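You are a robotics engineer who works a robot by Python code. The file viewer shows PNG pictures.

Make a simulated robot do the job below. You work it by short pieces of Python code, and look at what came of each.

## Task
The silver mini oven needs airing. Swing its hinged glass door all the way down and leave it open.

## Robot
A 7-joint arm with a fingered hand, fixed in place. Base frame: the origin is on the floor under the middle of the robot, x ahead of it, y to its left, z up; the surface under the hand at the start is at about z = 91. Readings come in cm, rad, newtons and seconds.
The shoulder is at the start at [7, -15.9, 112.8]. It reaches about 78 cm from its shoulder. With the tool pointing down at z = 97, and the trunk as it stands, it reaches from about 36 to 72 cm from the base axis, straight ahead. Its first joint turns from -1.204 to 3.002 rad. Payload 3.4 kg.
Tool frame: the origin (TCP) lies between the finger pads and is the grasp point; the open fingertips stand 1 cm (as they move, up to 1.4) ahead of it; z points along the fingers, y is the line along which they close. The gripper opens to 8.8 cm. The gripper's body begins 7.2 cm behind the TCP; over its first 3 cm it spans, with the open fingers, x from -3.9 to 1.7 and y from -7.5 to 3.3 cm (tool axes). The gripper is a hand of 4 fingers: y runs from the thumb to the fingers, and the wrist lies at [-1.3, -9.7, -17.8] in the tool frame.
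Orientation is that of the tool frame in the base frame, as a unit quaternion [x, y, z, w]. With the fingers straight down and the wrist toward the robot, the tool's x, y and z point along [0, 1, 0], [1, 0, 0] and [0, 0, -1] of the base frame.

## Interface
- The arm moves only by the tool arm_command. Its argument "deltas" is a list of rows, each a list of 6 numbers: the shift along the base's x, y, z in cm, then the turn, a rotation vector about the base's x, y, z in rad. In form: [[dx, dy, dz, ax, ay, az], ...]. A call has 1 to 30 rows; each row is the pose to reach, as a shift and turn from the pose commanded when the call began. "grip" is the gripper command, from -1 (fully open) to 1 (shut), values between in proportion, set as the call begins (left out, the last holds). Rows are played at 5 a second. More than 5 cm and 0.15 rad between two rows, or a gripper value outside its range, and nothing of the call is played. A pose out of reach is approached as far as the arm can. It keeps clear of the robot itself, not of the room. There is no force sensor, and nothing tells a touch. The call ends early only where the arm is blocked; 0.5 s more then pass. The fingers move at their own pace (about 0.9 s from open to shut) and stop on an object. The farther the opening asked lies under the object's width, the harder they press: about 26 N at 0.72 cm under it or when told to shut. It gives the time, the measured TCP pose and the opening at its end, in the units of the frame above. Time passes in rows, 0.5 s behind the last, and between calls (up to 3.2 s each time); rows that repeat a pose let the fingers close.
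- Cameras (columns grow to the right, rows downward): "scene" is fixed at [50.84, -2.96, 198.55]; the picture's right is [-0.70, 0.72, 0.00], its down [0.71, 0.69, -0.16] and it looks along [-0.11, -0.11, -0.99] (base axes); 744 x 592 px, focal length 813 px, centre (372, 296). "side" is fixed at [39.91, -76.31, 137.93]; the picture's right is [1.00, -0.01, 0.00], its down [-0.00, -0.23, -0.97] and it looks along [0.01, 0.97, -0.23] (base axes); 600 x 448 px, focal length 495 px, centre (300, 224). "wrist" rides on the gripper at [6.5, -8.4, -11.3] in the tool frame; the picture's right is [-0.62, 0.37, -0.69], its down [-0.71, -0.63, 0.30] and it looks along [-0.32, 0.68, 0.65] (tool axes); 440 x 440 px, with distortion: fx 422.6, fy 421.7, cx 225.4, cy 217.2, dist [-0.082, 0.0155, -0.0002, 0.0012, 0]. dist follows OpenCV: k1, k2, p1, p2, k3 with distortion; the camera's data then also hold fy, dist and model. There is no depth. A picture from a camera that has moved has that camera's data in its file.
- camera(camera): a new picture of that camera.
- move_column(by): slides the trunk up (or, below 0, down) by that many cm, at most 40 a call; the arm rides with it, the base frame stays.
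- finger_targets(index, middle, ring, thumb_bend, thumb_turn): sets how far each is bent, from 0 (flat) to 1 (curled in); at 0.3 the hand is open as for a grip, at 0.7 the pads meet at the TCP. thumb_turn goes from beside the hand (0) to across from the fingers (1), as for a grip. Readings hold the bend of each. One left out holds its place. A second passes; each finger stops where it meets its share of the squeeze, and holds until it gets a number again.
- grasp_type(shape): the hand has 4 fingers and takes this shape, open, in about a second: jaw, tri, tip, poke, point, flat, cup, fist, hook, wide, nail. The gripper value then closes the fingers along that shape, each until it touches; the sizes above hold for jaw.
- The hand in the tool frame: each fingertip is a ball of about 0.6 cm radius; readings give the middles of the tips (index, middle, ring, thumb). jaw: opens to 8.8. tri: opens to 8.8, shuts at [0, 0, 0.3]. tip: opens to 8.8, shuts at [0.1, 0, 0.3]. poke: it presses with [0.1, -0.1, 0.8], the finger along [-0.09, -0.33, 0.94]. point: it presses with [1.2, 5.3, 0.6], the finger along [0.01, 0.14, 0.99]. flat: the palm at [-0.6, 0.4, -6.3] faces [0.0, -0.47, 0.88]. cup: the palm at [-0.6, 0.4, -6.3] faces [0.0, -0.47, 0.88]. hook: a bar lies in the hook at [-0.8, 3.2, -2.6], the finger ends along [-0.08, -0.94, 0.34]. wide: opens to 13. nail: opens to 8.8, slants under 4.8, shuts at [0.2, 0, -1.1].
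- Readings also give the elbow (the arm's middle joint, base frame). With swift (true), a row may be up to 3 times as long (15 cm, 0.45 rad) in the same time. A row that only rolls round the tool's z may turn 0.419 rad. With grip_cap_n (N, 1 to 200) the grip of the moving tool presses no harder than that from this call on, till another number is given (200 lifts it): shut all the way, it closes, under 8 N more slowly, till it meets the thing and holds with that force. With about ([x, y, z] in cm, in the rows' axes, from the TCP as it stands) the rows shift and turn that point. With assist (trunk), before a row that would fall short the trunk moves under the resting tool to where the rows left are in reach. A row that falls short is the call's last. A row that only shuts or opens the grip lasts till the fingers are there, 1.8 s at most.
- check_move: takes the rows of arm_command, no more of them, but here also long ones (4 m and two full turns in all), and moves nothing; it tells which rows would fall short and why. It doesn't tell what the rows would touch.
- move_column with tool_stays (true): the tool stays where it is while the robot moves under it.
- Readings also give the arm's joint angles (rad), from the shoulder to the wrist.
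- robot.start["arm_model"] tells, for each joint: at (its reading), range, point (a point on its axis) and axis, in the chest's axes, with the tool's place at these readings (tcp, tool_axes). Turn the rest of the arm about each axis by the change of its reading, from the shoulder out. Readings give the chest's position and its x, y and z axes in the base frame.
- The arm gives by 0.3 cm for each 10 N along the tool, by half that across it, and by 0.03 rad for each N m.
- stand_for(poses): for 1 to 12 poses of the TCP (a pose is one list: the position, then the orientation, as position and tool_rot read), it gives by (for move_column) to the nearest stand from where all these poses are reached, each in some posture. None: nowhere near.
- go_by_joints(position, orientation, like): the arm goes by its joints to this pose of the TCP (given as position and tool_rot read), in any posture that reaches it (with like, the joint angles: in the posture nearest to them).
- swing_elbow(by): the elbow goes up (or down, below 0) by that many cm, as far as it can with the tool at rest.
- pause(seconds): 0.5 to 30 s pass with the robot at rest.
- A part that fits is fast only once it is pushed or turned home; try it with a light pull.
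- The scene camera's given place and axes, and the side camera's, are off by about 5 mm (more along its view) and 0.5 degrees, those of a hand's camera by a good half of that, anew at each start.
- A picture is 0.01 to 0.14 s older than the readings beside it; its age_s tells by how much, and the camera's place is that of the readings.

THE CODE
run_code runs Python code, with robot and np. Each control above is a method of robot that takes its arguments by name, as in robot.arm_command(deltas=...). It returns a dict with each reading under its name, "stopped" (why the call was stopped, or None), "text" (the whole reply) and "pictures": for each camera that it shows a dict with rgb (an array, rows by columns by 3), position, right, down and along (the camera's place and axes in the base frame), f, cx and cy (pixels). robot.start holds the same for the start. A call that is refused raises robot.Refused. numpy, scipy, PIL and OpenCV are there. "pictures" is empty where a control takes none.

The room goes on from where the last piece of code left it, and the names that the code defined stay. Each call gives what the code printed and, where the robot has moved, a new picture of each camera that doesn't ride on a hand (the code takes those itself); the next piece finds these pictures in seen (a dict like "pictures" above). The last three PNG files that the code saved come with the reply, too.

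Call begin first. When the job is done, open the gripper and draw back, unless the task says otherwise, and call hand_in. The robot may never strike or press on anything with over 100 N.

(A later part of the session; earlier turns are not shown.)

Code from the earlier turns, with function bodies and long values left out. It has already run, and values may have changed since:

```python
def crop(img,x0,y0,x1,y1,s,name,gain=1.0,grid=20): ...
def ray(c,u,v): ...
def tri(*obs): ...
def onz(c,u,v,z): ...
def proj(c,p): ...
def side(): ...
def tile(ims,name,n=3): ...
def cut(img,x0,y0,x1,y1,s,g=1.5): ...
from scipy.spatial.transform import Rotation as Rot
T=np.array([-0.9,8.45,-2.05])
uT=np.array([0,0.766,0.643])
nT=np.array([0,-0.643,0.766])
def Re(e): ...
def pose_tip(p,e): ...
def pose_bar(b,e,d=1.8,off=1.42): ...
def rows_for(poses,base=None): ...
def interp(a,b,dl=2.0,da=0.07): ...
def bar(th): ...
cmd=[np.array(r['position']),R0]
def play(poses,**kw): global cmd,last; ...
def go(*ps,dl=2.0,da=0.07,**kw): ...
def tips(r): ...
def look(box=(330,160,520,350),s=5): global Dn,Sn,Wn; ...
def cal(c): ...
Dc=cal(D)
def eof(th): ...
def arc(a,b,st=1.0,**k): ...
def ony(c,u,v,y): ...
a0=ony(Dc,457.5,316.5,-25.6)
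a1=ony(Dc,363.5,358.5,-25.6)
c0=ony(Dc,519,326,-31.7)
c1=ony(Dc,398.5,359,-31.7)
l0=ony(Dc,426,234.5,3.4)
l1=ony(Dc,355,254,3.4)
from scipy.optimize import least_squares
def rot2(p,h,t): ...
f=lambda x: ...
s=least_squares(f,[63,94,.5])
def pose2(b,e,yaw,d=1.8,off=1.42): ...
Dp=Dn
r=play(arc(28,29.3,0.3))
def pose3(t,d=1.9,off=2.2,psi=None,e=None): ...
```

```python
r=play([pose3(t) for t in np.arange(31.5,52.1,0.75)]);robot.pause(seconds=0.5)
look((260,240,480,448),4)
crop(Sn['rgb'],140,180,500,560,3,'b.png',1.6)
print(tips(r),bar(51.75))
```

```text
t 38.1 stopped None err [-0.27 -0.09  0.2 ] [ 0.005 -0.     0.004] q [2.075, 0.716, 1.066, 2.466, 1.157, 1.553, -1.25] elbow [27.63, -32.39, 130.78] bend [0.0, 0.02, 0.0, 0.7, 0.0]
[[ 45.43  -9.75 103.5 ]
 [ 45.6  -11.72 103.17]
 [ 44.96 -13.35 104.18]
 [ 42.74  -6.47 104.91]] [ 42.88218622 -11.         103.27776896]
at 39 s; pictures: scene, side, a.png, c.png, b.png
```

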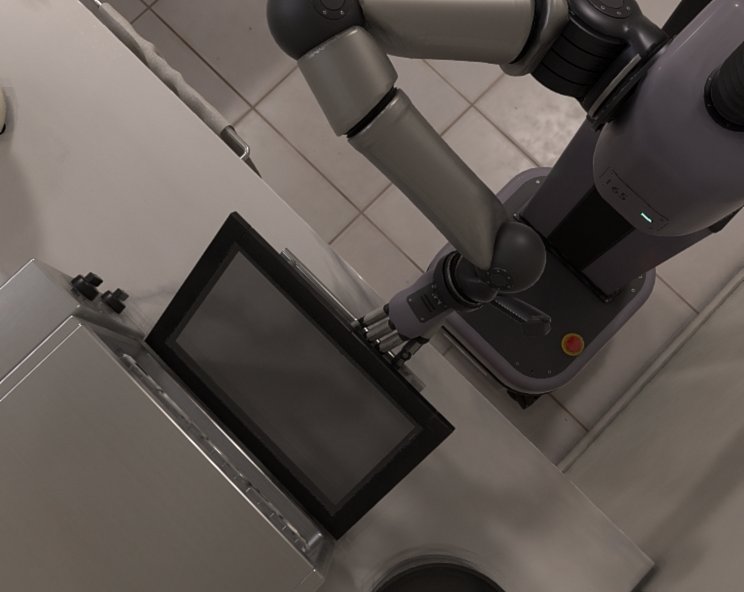

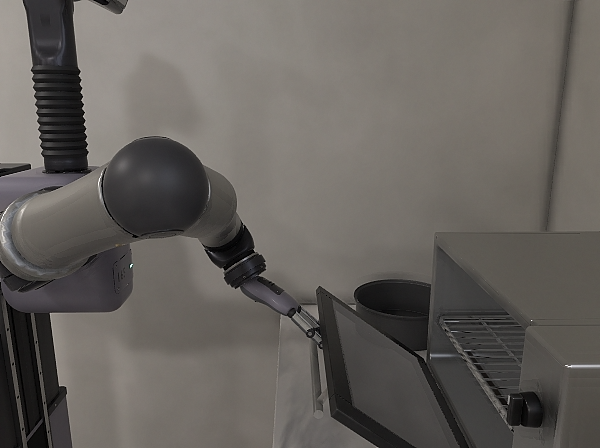

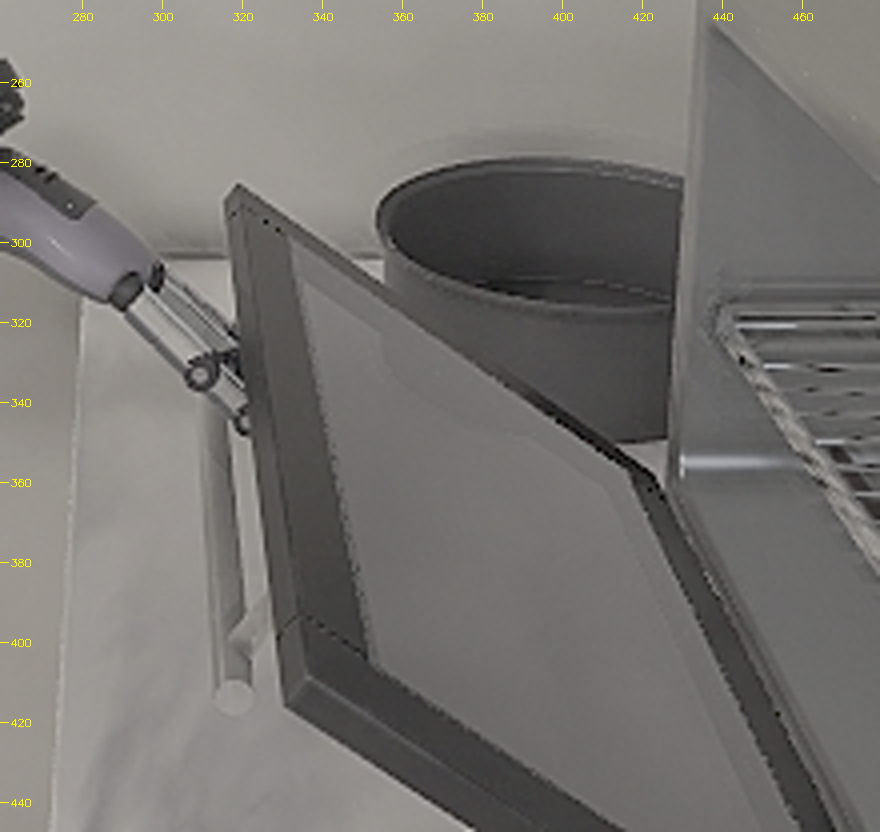

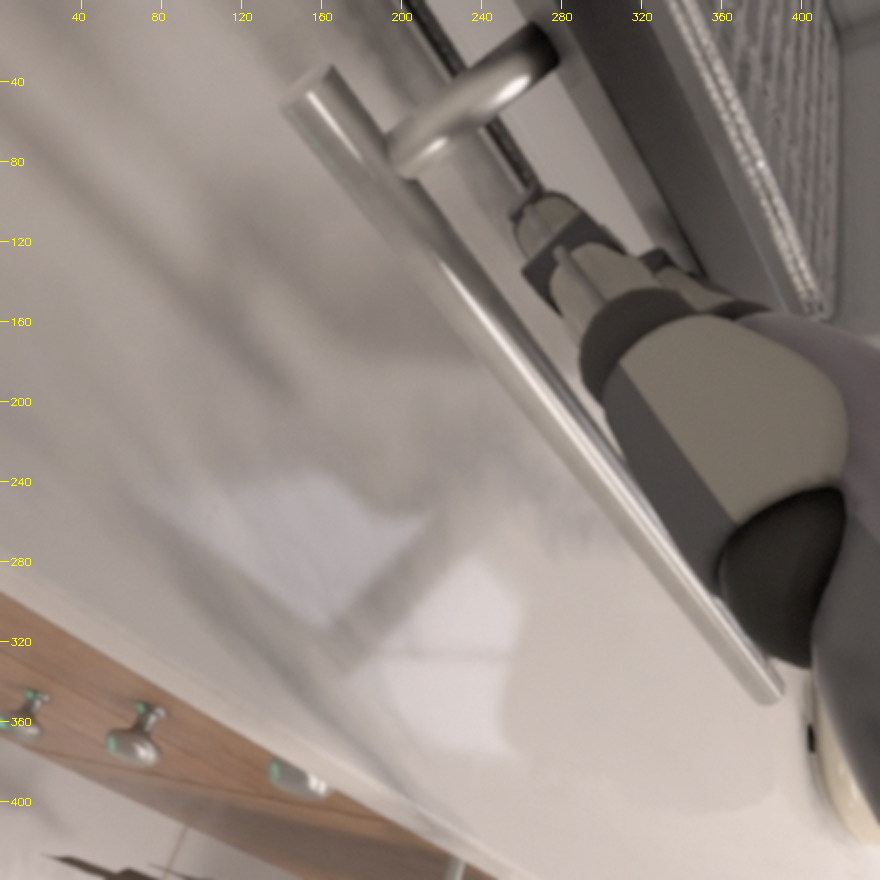

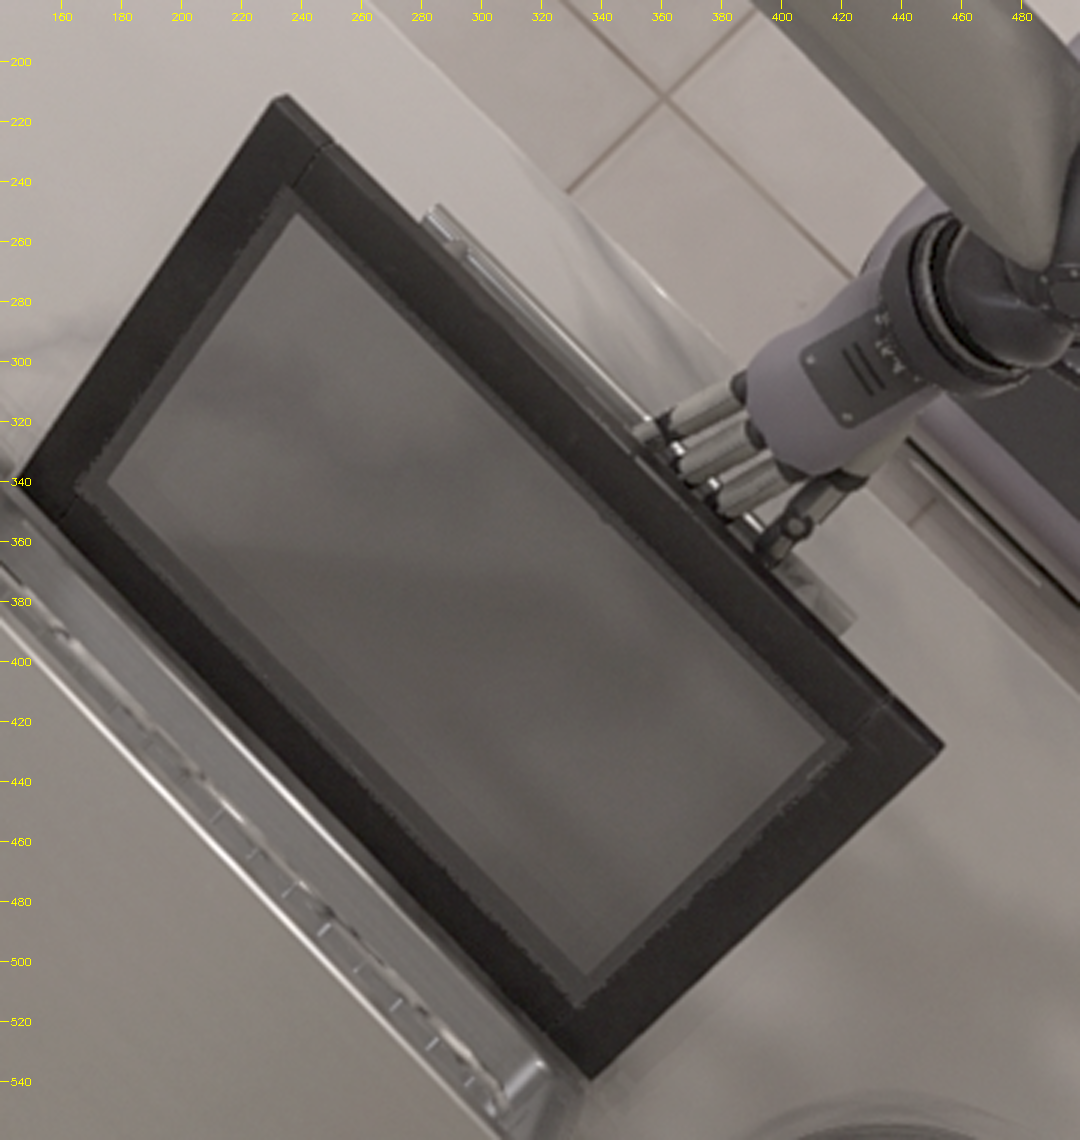

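```python
a2=ony(Dc,318,414,-25.6);c2=ony(Dc,330.5,416.5,-31.7);l2=ony(Dc,315.5,291,3.4)
print(a2,c2,l2)
f=lambda x:np.r_[[rot2(p[[0,2]],x[:2],x[2])-q[[0,2]] for p,q in [(a0,a2),(c0,c2),(l0,l2)]]].ravel()
s=least_squares(f,[63,94,.9]);print(s.x[:2],np.degrees(s.x[2]),s.fun.round(2))
L=[pose3(t) for t in np.arange(52.5,72.1,0.75)]
c=robot.check_move(deltas=rows_for(L))['text'];print(c)
if c.startswith('every'):
    r=play(L);robot.pause(seconds=0.5)
    look((220,240,480,448),4)
    crop(Sn['rgb'],140,180,500,560,3,'b.png',1.6)
    print(tips(r),bar(72))
```

```text
[ 42.8  -25.6  102.84] [ 43.73 -31.7  106.76] [ 43.78   3.4  106.6 ]
[62.8191269  93.38336598] 52.96287580102299 [-0.06 -0.23 -0.03  0.03  0.09  0.2 ]
every row is in reach
fingertips at the last pose, as now bent (base frame): [[43.3, -9.8, 96.7], [43.6, -11.9, 96.9], [42.3, -13.3, 97.4], [40.6, -6.3, 97.2]]
t 44.8 stopped None err [-0.3   0.17  0.17] [ 0.002 -0.002 -0.002] q [1.874, 0.302, 0.742, 2.466, 0.757, 1.751, -0.579] elbow [33.51, -22.31, 126.47] bend [0.0, 0.0, 0.0, 0.7, 0.0]
[[ 43.23  -9.76  96.91]
 [ 43.85 -10.87  97.18]
 [ 42.11 -13.12  97.42]
 [ 40.48  -6.19  97.23]] [ 40.68205362 -11.          95.84256558]
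at 46 s; pictures: scene, side, a.png, c.png, b.png
```

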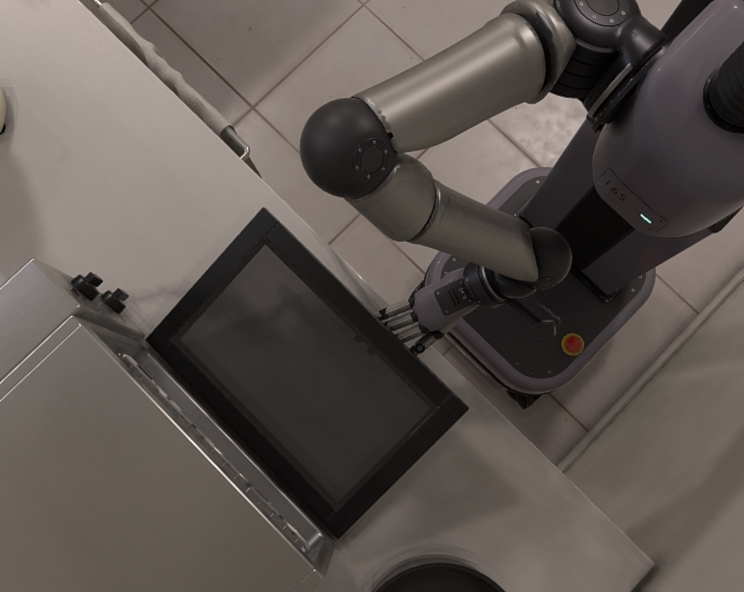

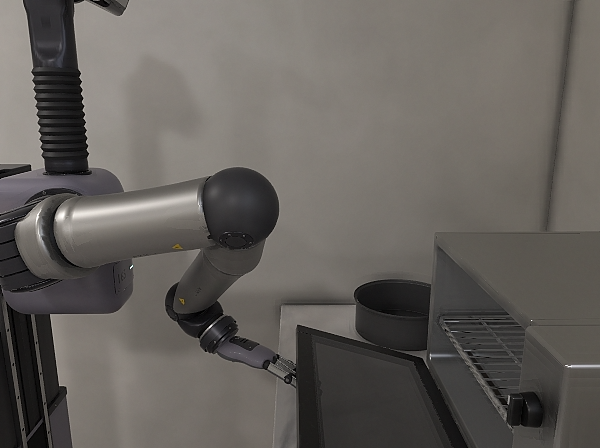

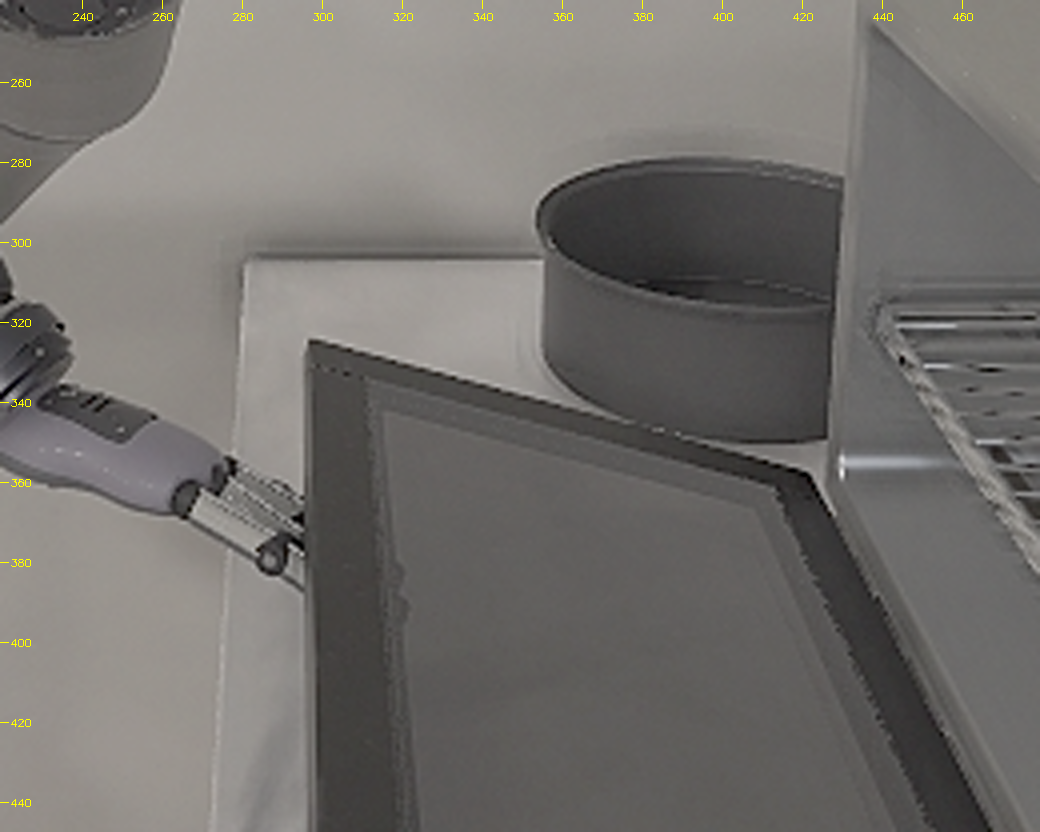

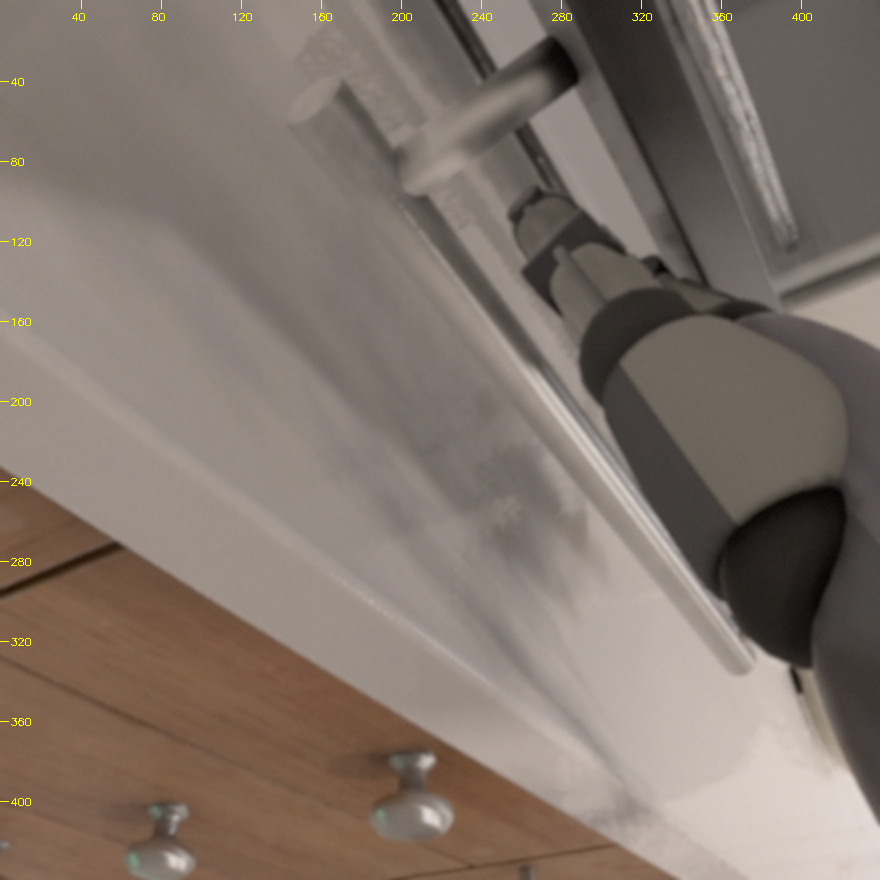

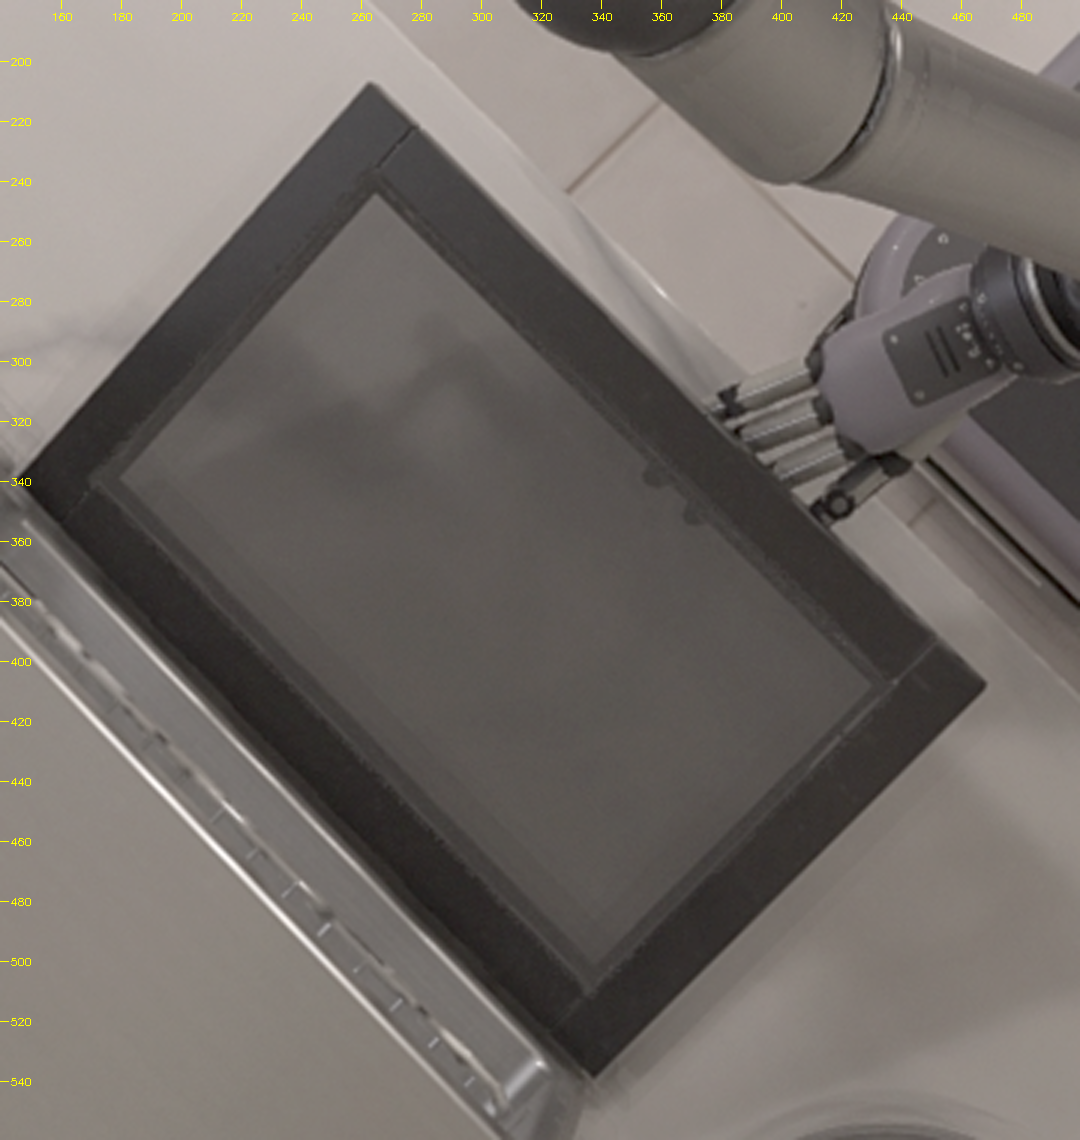

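```python
H=np.array([62.7,93.45])
def ang(u,v):
    p=ony(Dc,u,v,3.4);q=p[[0,2]]-H;return p,np.degrees(np.arctan2(-q[0],q[1]))+1.1,np.linalg.norm(q)
print(ang(297,324.5))
L=[pose3(t) for t in np.arange(72.5,79.1,0.5)]
c=robot.check_move(deltas=rows_for(L))['text'];print(c)
if c.startswith('every'):
    r=play(L);robot.pause(seconds=0.8)
    look((220,290,440,448),5)
    print(tips(r),bar(79))
```

```text
(array([ 40.61,   3.4 , 100.41]), np.float64(73.61167940280099), np.float64(23.160520287765557))
every row is in reach
fingertips at the last pose, as now bent (base frame): [[43.2, -9.9, 94.3], [43.3, -12.0, 94.1], [42.1, -13.4, 94.8], [40.5, -6.3, 94.4]]
t 49.2 stopped None err [-0.17  0.06 -0.  ] [ 0.004  0.002 -0.001] q [1.768, 0.136, 0.595, 2.36, 0.663, 1.782, -0.375] elbow [34.93, -18.17, 124.72] bend [0.0, 0.0, 0.0, 0.7, 0.0]
[[ 43.27  -9.87  94.24]
 [ 43.69 -12.04  95.05]
 [ 42.07 -13.33  94.88]
 [ 40.5   -6.3   94.31]] [ 40.67775327 -11.          93.09553017]
at 50 s; pictures: scene, side, a.png, c.png
```

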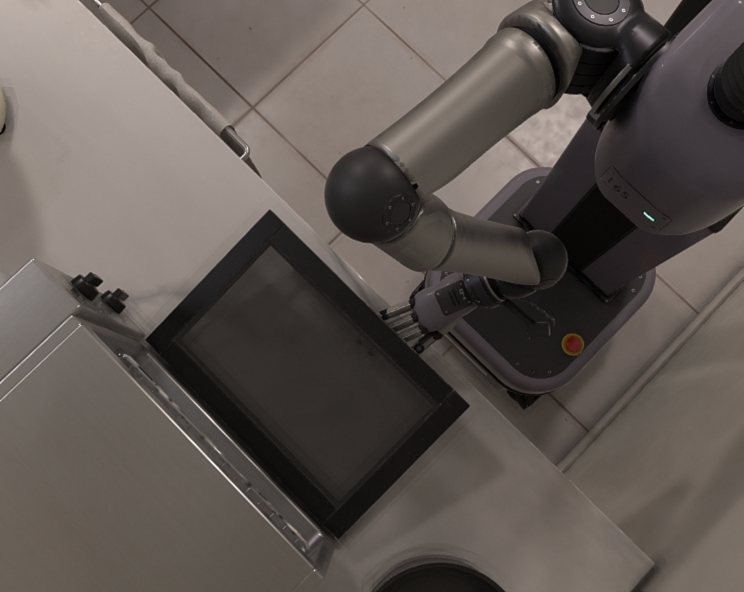

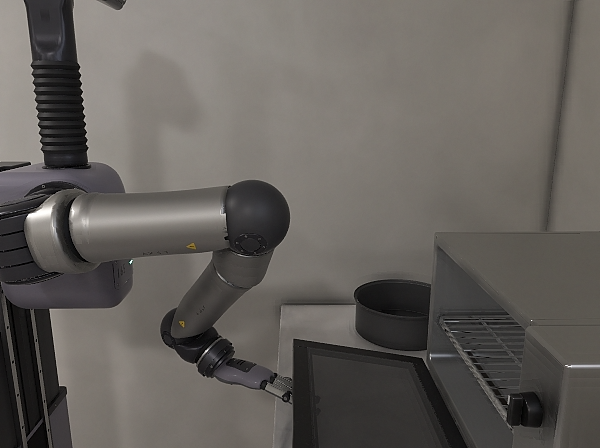

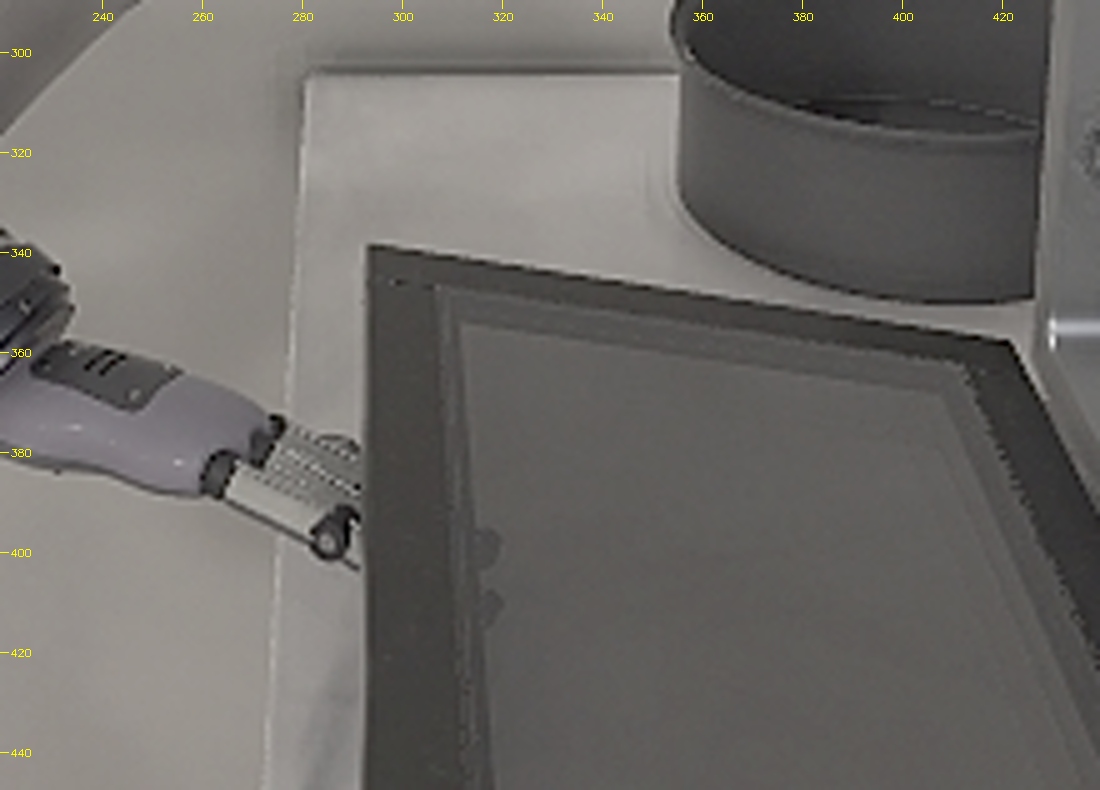

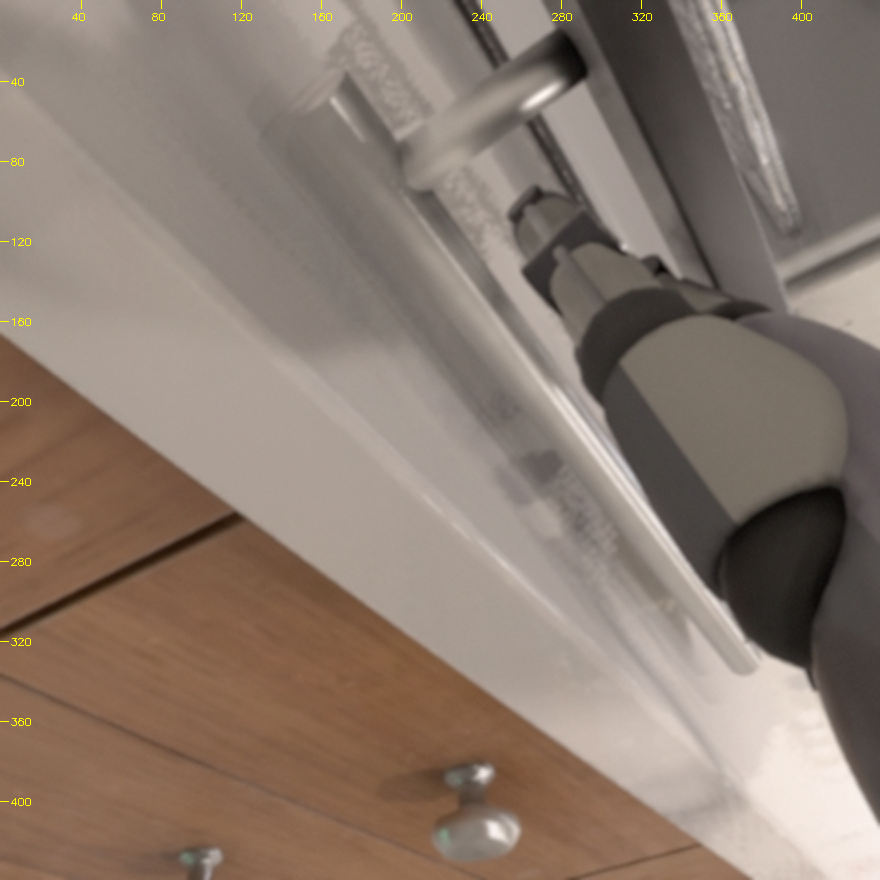

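```python
def edge_v(c,u0=296,u1=304):
    g=c['rgb'].astype(float).mean(2)[325:365,u0:u1].mean(1)
    hi=g[:5].mean();d=np.diff(g);i=np.argmin(d);ww=np.clip(-d[max(0,i-2):i+3],0,None)
    return 325+0.5+(np.arange(max(0,i-2),i+3)*ww).sum()/ww.sum()
print(edge_v(Dn),ang(293,edge_v(Dn)-0.9))
t0=79
for t1 in [80.5,81.5,82.5]:
    r=play([pose3(t) for t in np.linspace(t0,t1,5)[1:]]);robot.pause(seconds=0.8);t0=t1
    c=side();v=edge_v(c);print(t1,v,ang(293,v-0.9),tips(r)[:,2])
look((220,290,440,448),5)
```

```text
339.0551075268817 (array([39.91,  3.4 , 97.83]), np.float64(80.2210003598139), np.float64(23.207078661477414))
t 51.7 stopped None err [-0.08 -0.1   0.08] [ 0.001 -0.002 -0.005] q [1.737, 0.117, 0.574, 2.335, 0.639, 1.805, -0.346] elbow [35.03, -17.84, 123.6] bend [0.0, 0.0, 0.03, 0.7, 0.0]
80.5 340.7735938989514 (array([39.91,  3.4 , 97.5 ]), np.float64(81.02319302768531), np.float64(23.147064608714434)) [93.85 93.74 93.53 93.82]
t 54.0 stopped None err [-0.27  0.2  -0.03] [ 0.005  0.003 -0.004] q [1.73, 0.054, 0.541, 2.306, 0.658, 1.784, -0.288] elbow [34.85, -15.83, 123.96] bend [0.02, 0.0, 0.0, 0.7, 0.0]
81.5 343.0002073828287 (array([39.91,  3.4 , 97.07]), np.float64(82.07444963959398), np.float64(23.075712340034062)) [93.11 93.8  93.97 93.31]
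t 57.1 stopped None err [-0.2  -0.04 -0.05] [ 0.002  0.001 -0.003] q [1.71, 0.044, 0.525, 2.286, 0.646, 1.796, -0.274] elbow [34.84, -15.53, 123.13] bend [0.0, 0.0, 0.0, 0.7, 0.0]
82.5 343.9319327731092 (array([39.91,  3.4 , 96.89]), np.float64(82.51637851988606), np.float64(23.04816044720273)) [92.9  92.92 93.62 92.91]
at 58 s; pictures: scene, side, a.png, c.png
```

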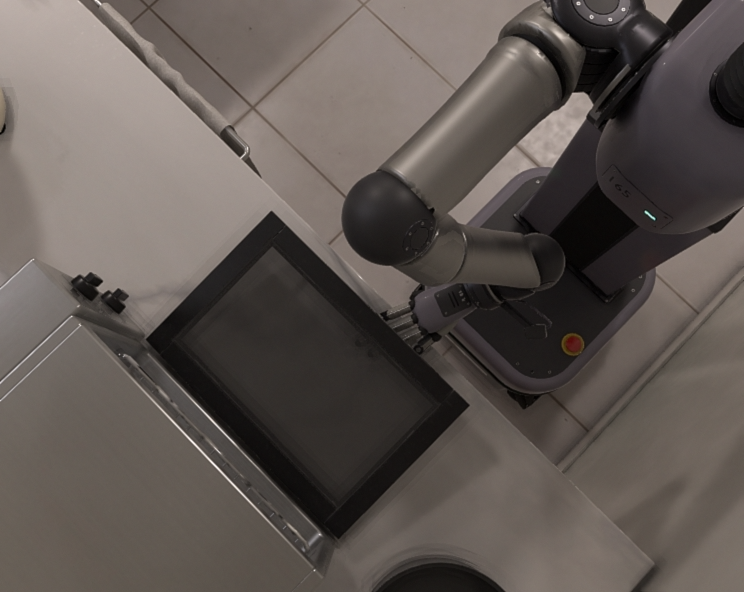

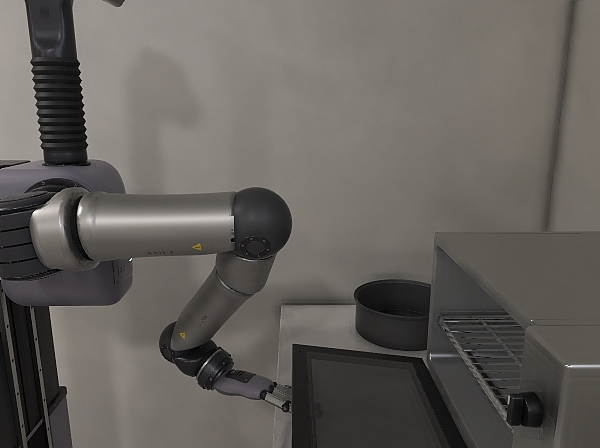

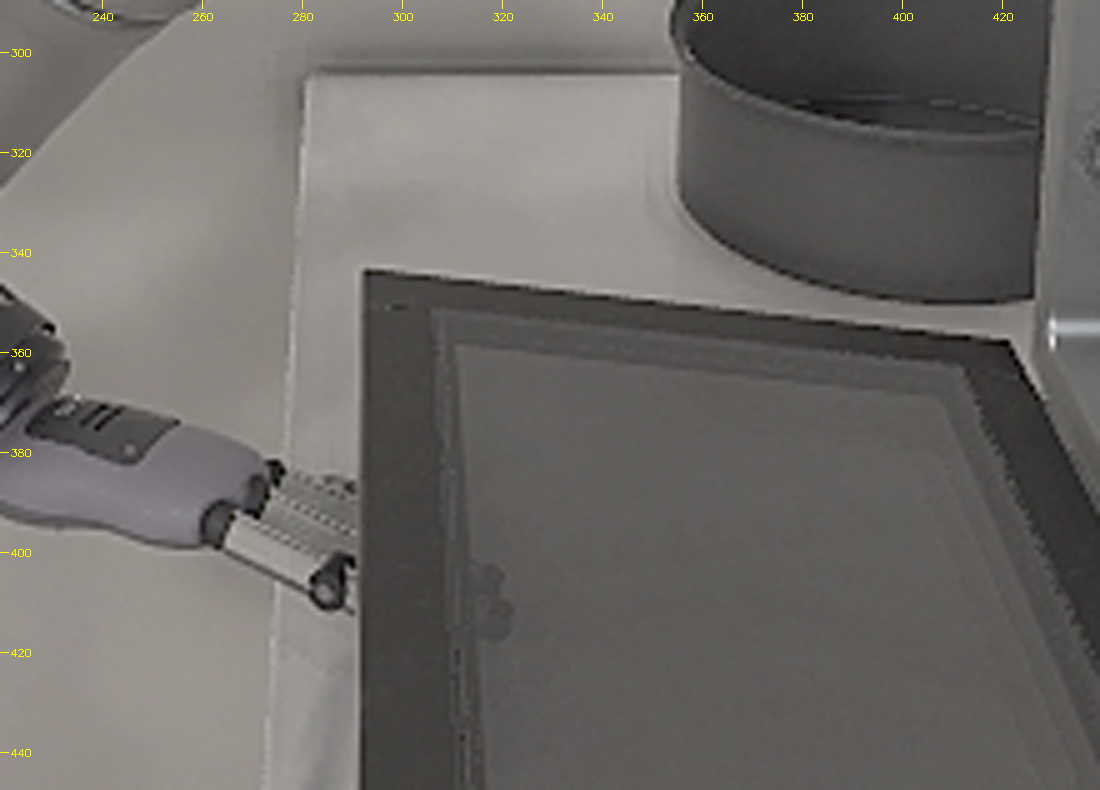

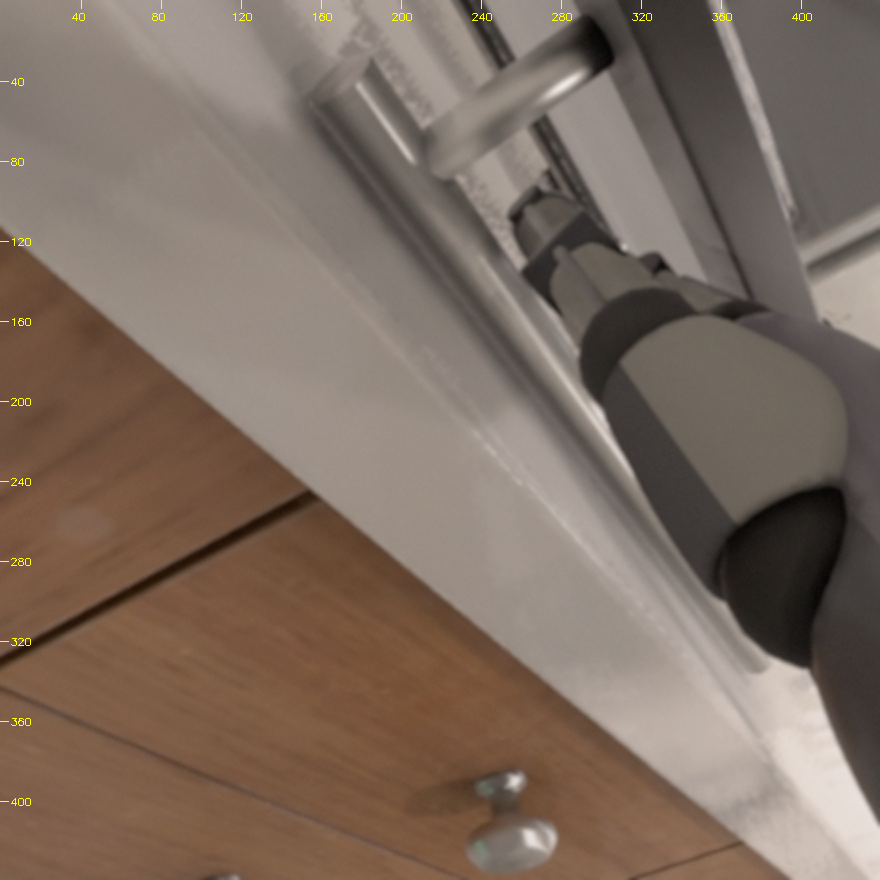

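```python
r=play([pose3(t) for t in np.linspace(82.5,83.3,4)[1:]]);robot.pause(seconds=1.0)
look((220,290,440,448),5)
v=edge_v(Dn);print(v,ang(292.5,v-0.9),tips(r))
crop(Wn['rgb'],110,0,350,200,4,'b.png',1.0)
```

```text
t 58.9 stopped None err [-0.08  0.03  0.11] [ 0.002  0.008 -0.003] q [1.7, 0.04, 0.518, 2.276, 0.641, 1.794, -0.271] elbow [35.14, -15.8, 122.84] bend [0.0, 0.0, 0.0, 0.7, 0.0]
343.932 (array([39.82,  3.4 , 96.89]), np.float64(82.54964274112726), np.float64(23.137156264329462)) [[ 43.43  -9.87  92.73]
 [ 43.64 -11.97  93.04]
 [ 42.35 -13.29  93.45]
 [ 40.76  -6.35  92.81]]
at 60 s; pictures: scene, side, a.png, c.png, b.png
```

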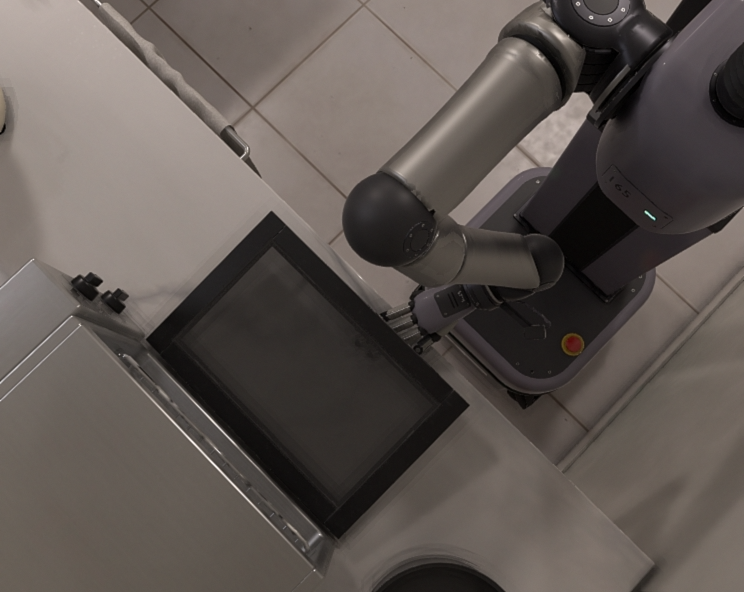

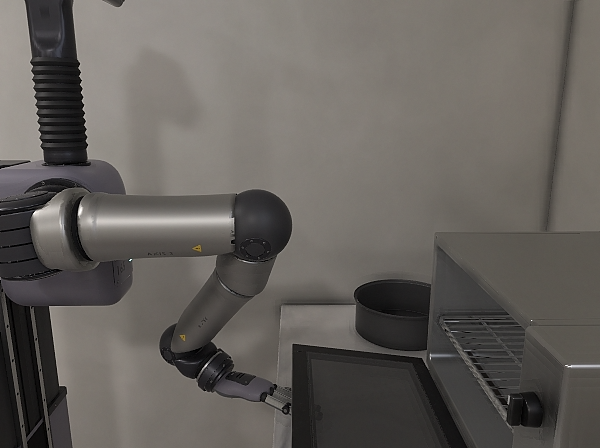

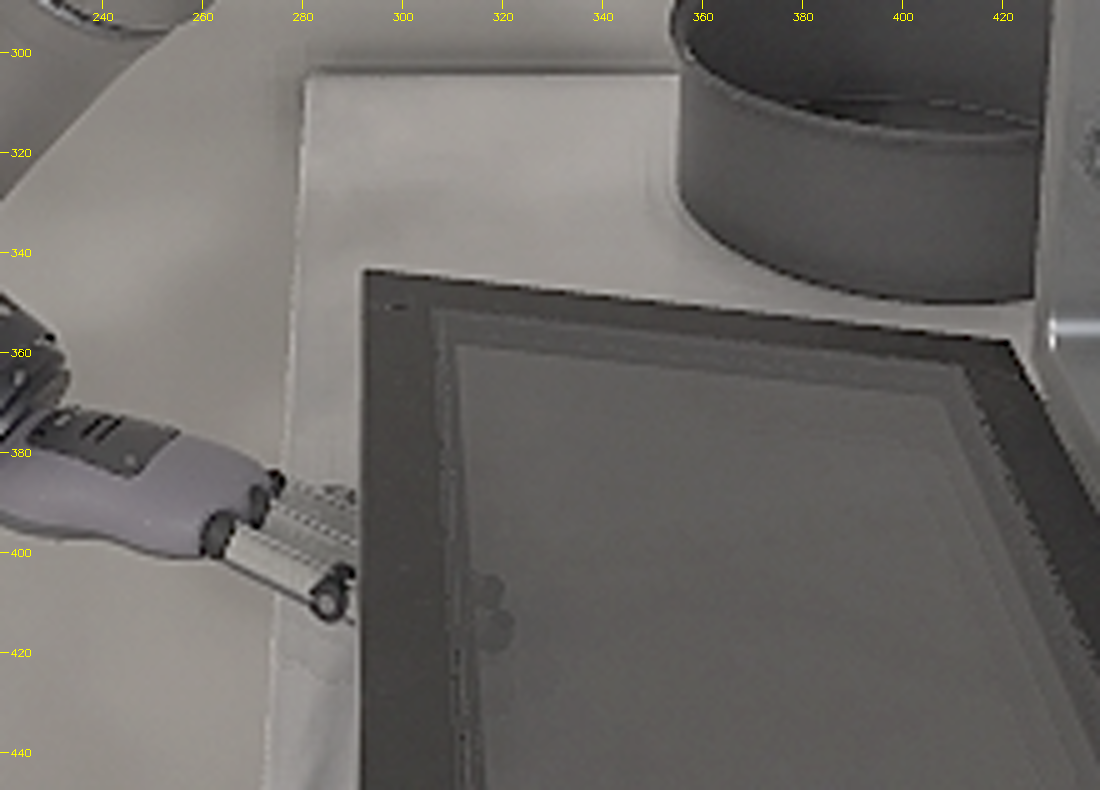

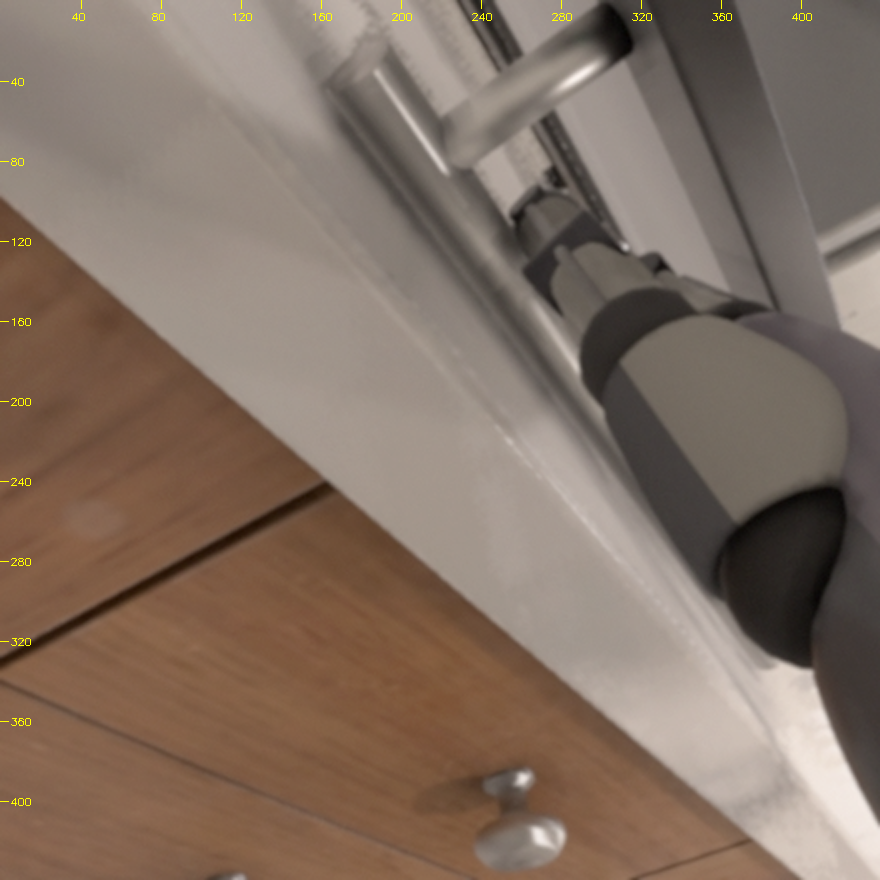

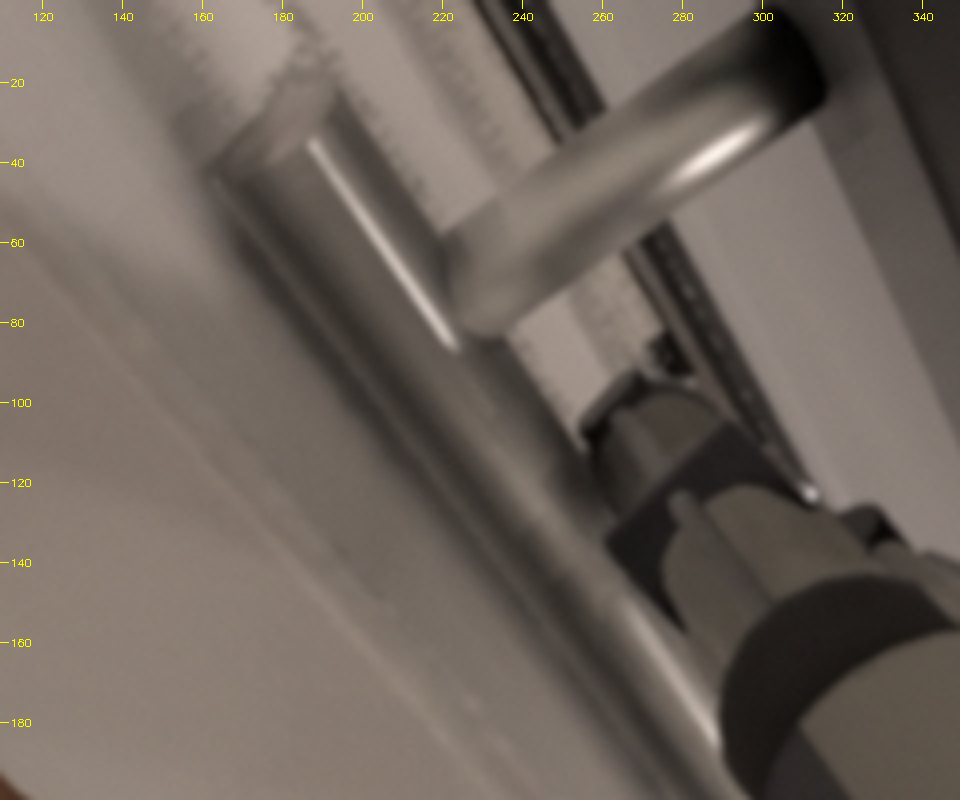

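```python
p,R=pose3(82.6)
u=R.apply(uT);print(u)
back=(p-u*6.5+np.array([0,0,-0.3]),R)
L=interp(cmd,(p,R),0.3)+interp((p,R),back,0.5)
c=robot.check_move(deltas=rows_for(L))['text'];print(c)
if c.startswith('every'):
    r=play(L);print(tips(r))
    look((180,280,440,448),4);print(edge_v(Dn))
```

```text
[ 0.88510203 -0.37468148 -0.27642935]
every row is in reach
fingertips at the last pose, as now bent (base frame): [[37.5, -7.4, 94.4], [37.7, -9.5, 94.7], [36.4, -10.9, 95.2], [34.8, -3.9, 94.6]]
t 63.1 stopped None err [-0.03 -0.24  0.07] [ 0.     0.001 -0.003] q [1.712, -0.201, 0.579, 2.374, 0.897, 1.876, -0.042] elbow [34.43, -8.77, 123.52] bend [0.0, 0.0, 0.0, 0.7, 0.0]
[[ 37.68  -7.69  94.47]
 [ 37.89  -9.8   94.79]
 [ 36.59 -11.11  95.2 ]
 [ 34.95  -4.11  94.61]]
343.9182692307692
at 63 s; pictures: scene, side, a.png, c.png
```

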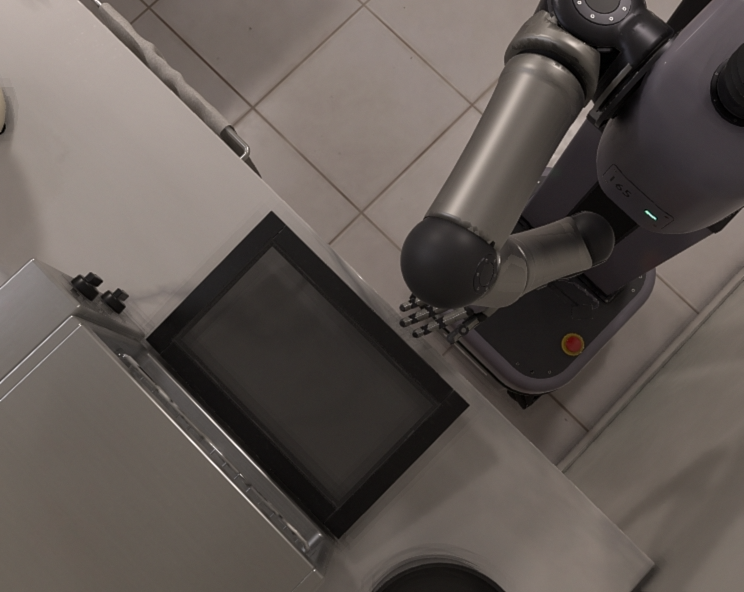

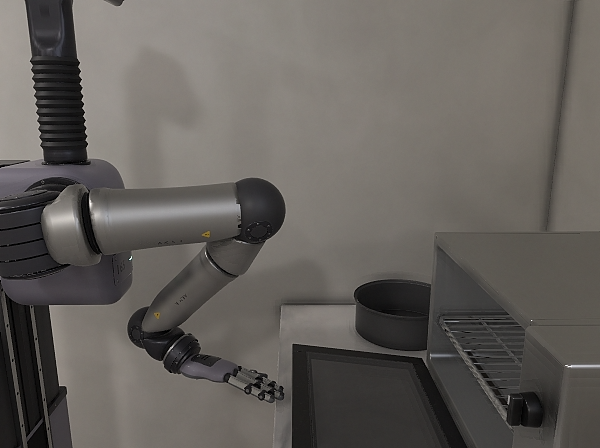

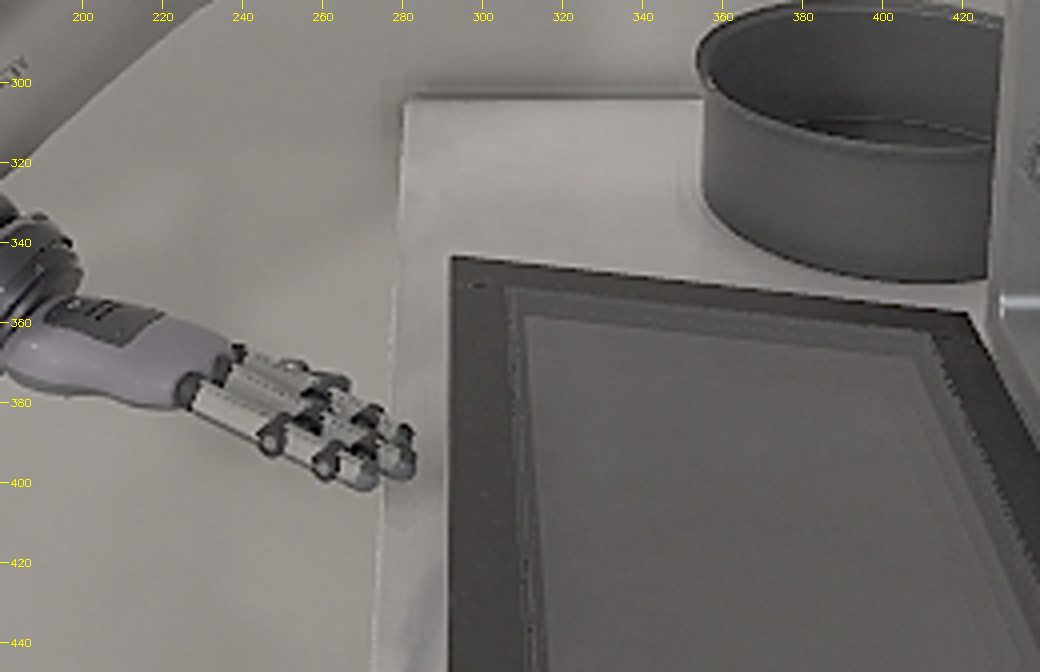

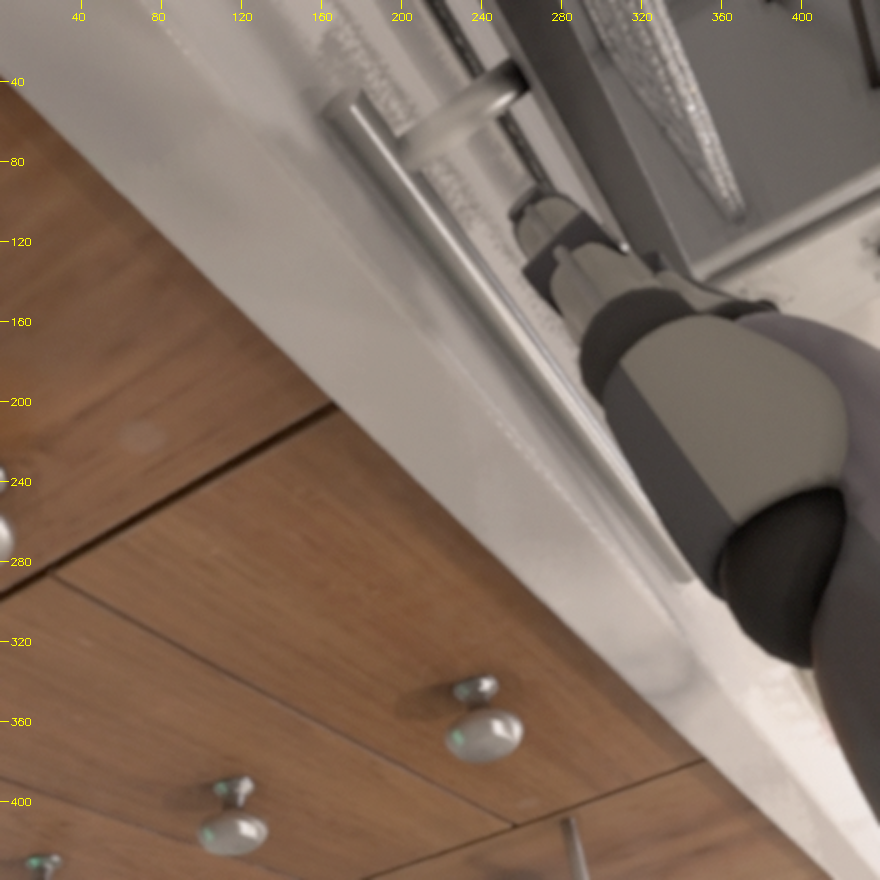

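```python
def pt(p,e,psi):
    R=Re(e)*Rot.from_rotvec(nT*np.radians(psi));return np.array(p,float)-R.apply(T),R
way=[pt([37.3,-6,99.5],30,22),pt([39,0,105],40,15),pt([43,8,116],40,0),pt([44,11,127],40,0)]
L=[];a=cmd
for p in way: L+=interp(a,p,1.5,0.06);a=p
print(len(L))
c=robot.check_move(deltas=rows_for(L[:30]))['text'];print(c)
if c.startswith('every'):
    r=play(L[:30]);print(tips(r))
```

```text
29
every row is in reach
fingertips at the last pose, as now bent (base frame): [[43.4, 12.9, 127.0], [44.3, 11.0, 126.7], [43.7, 9.2, 127.2], [40.0, 15.2, 128.9]]
t 69.4 stopped None err [-0.28 -0.04  0.16] [-0.001  0.007  0.001] q [2.349, 0.199, 1.632, 1.864, 1.724, 1.616, -1.471] elbow [26.89, -18.55, 141.65] bend [0.0, 0.0, 0.0, 0.7, 0.0]
[[ 43.38  12.86 127.08]
 [ 44.3   10.96 126.79]
 [ 43.73   9.23 127.28]
 [ 40.04  15.18 129.01]]
at 69 s; pictures: scene, side
```

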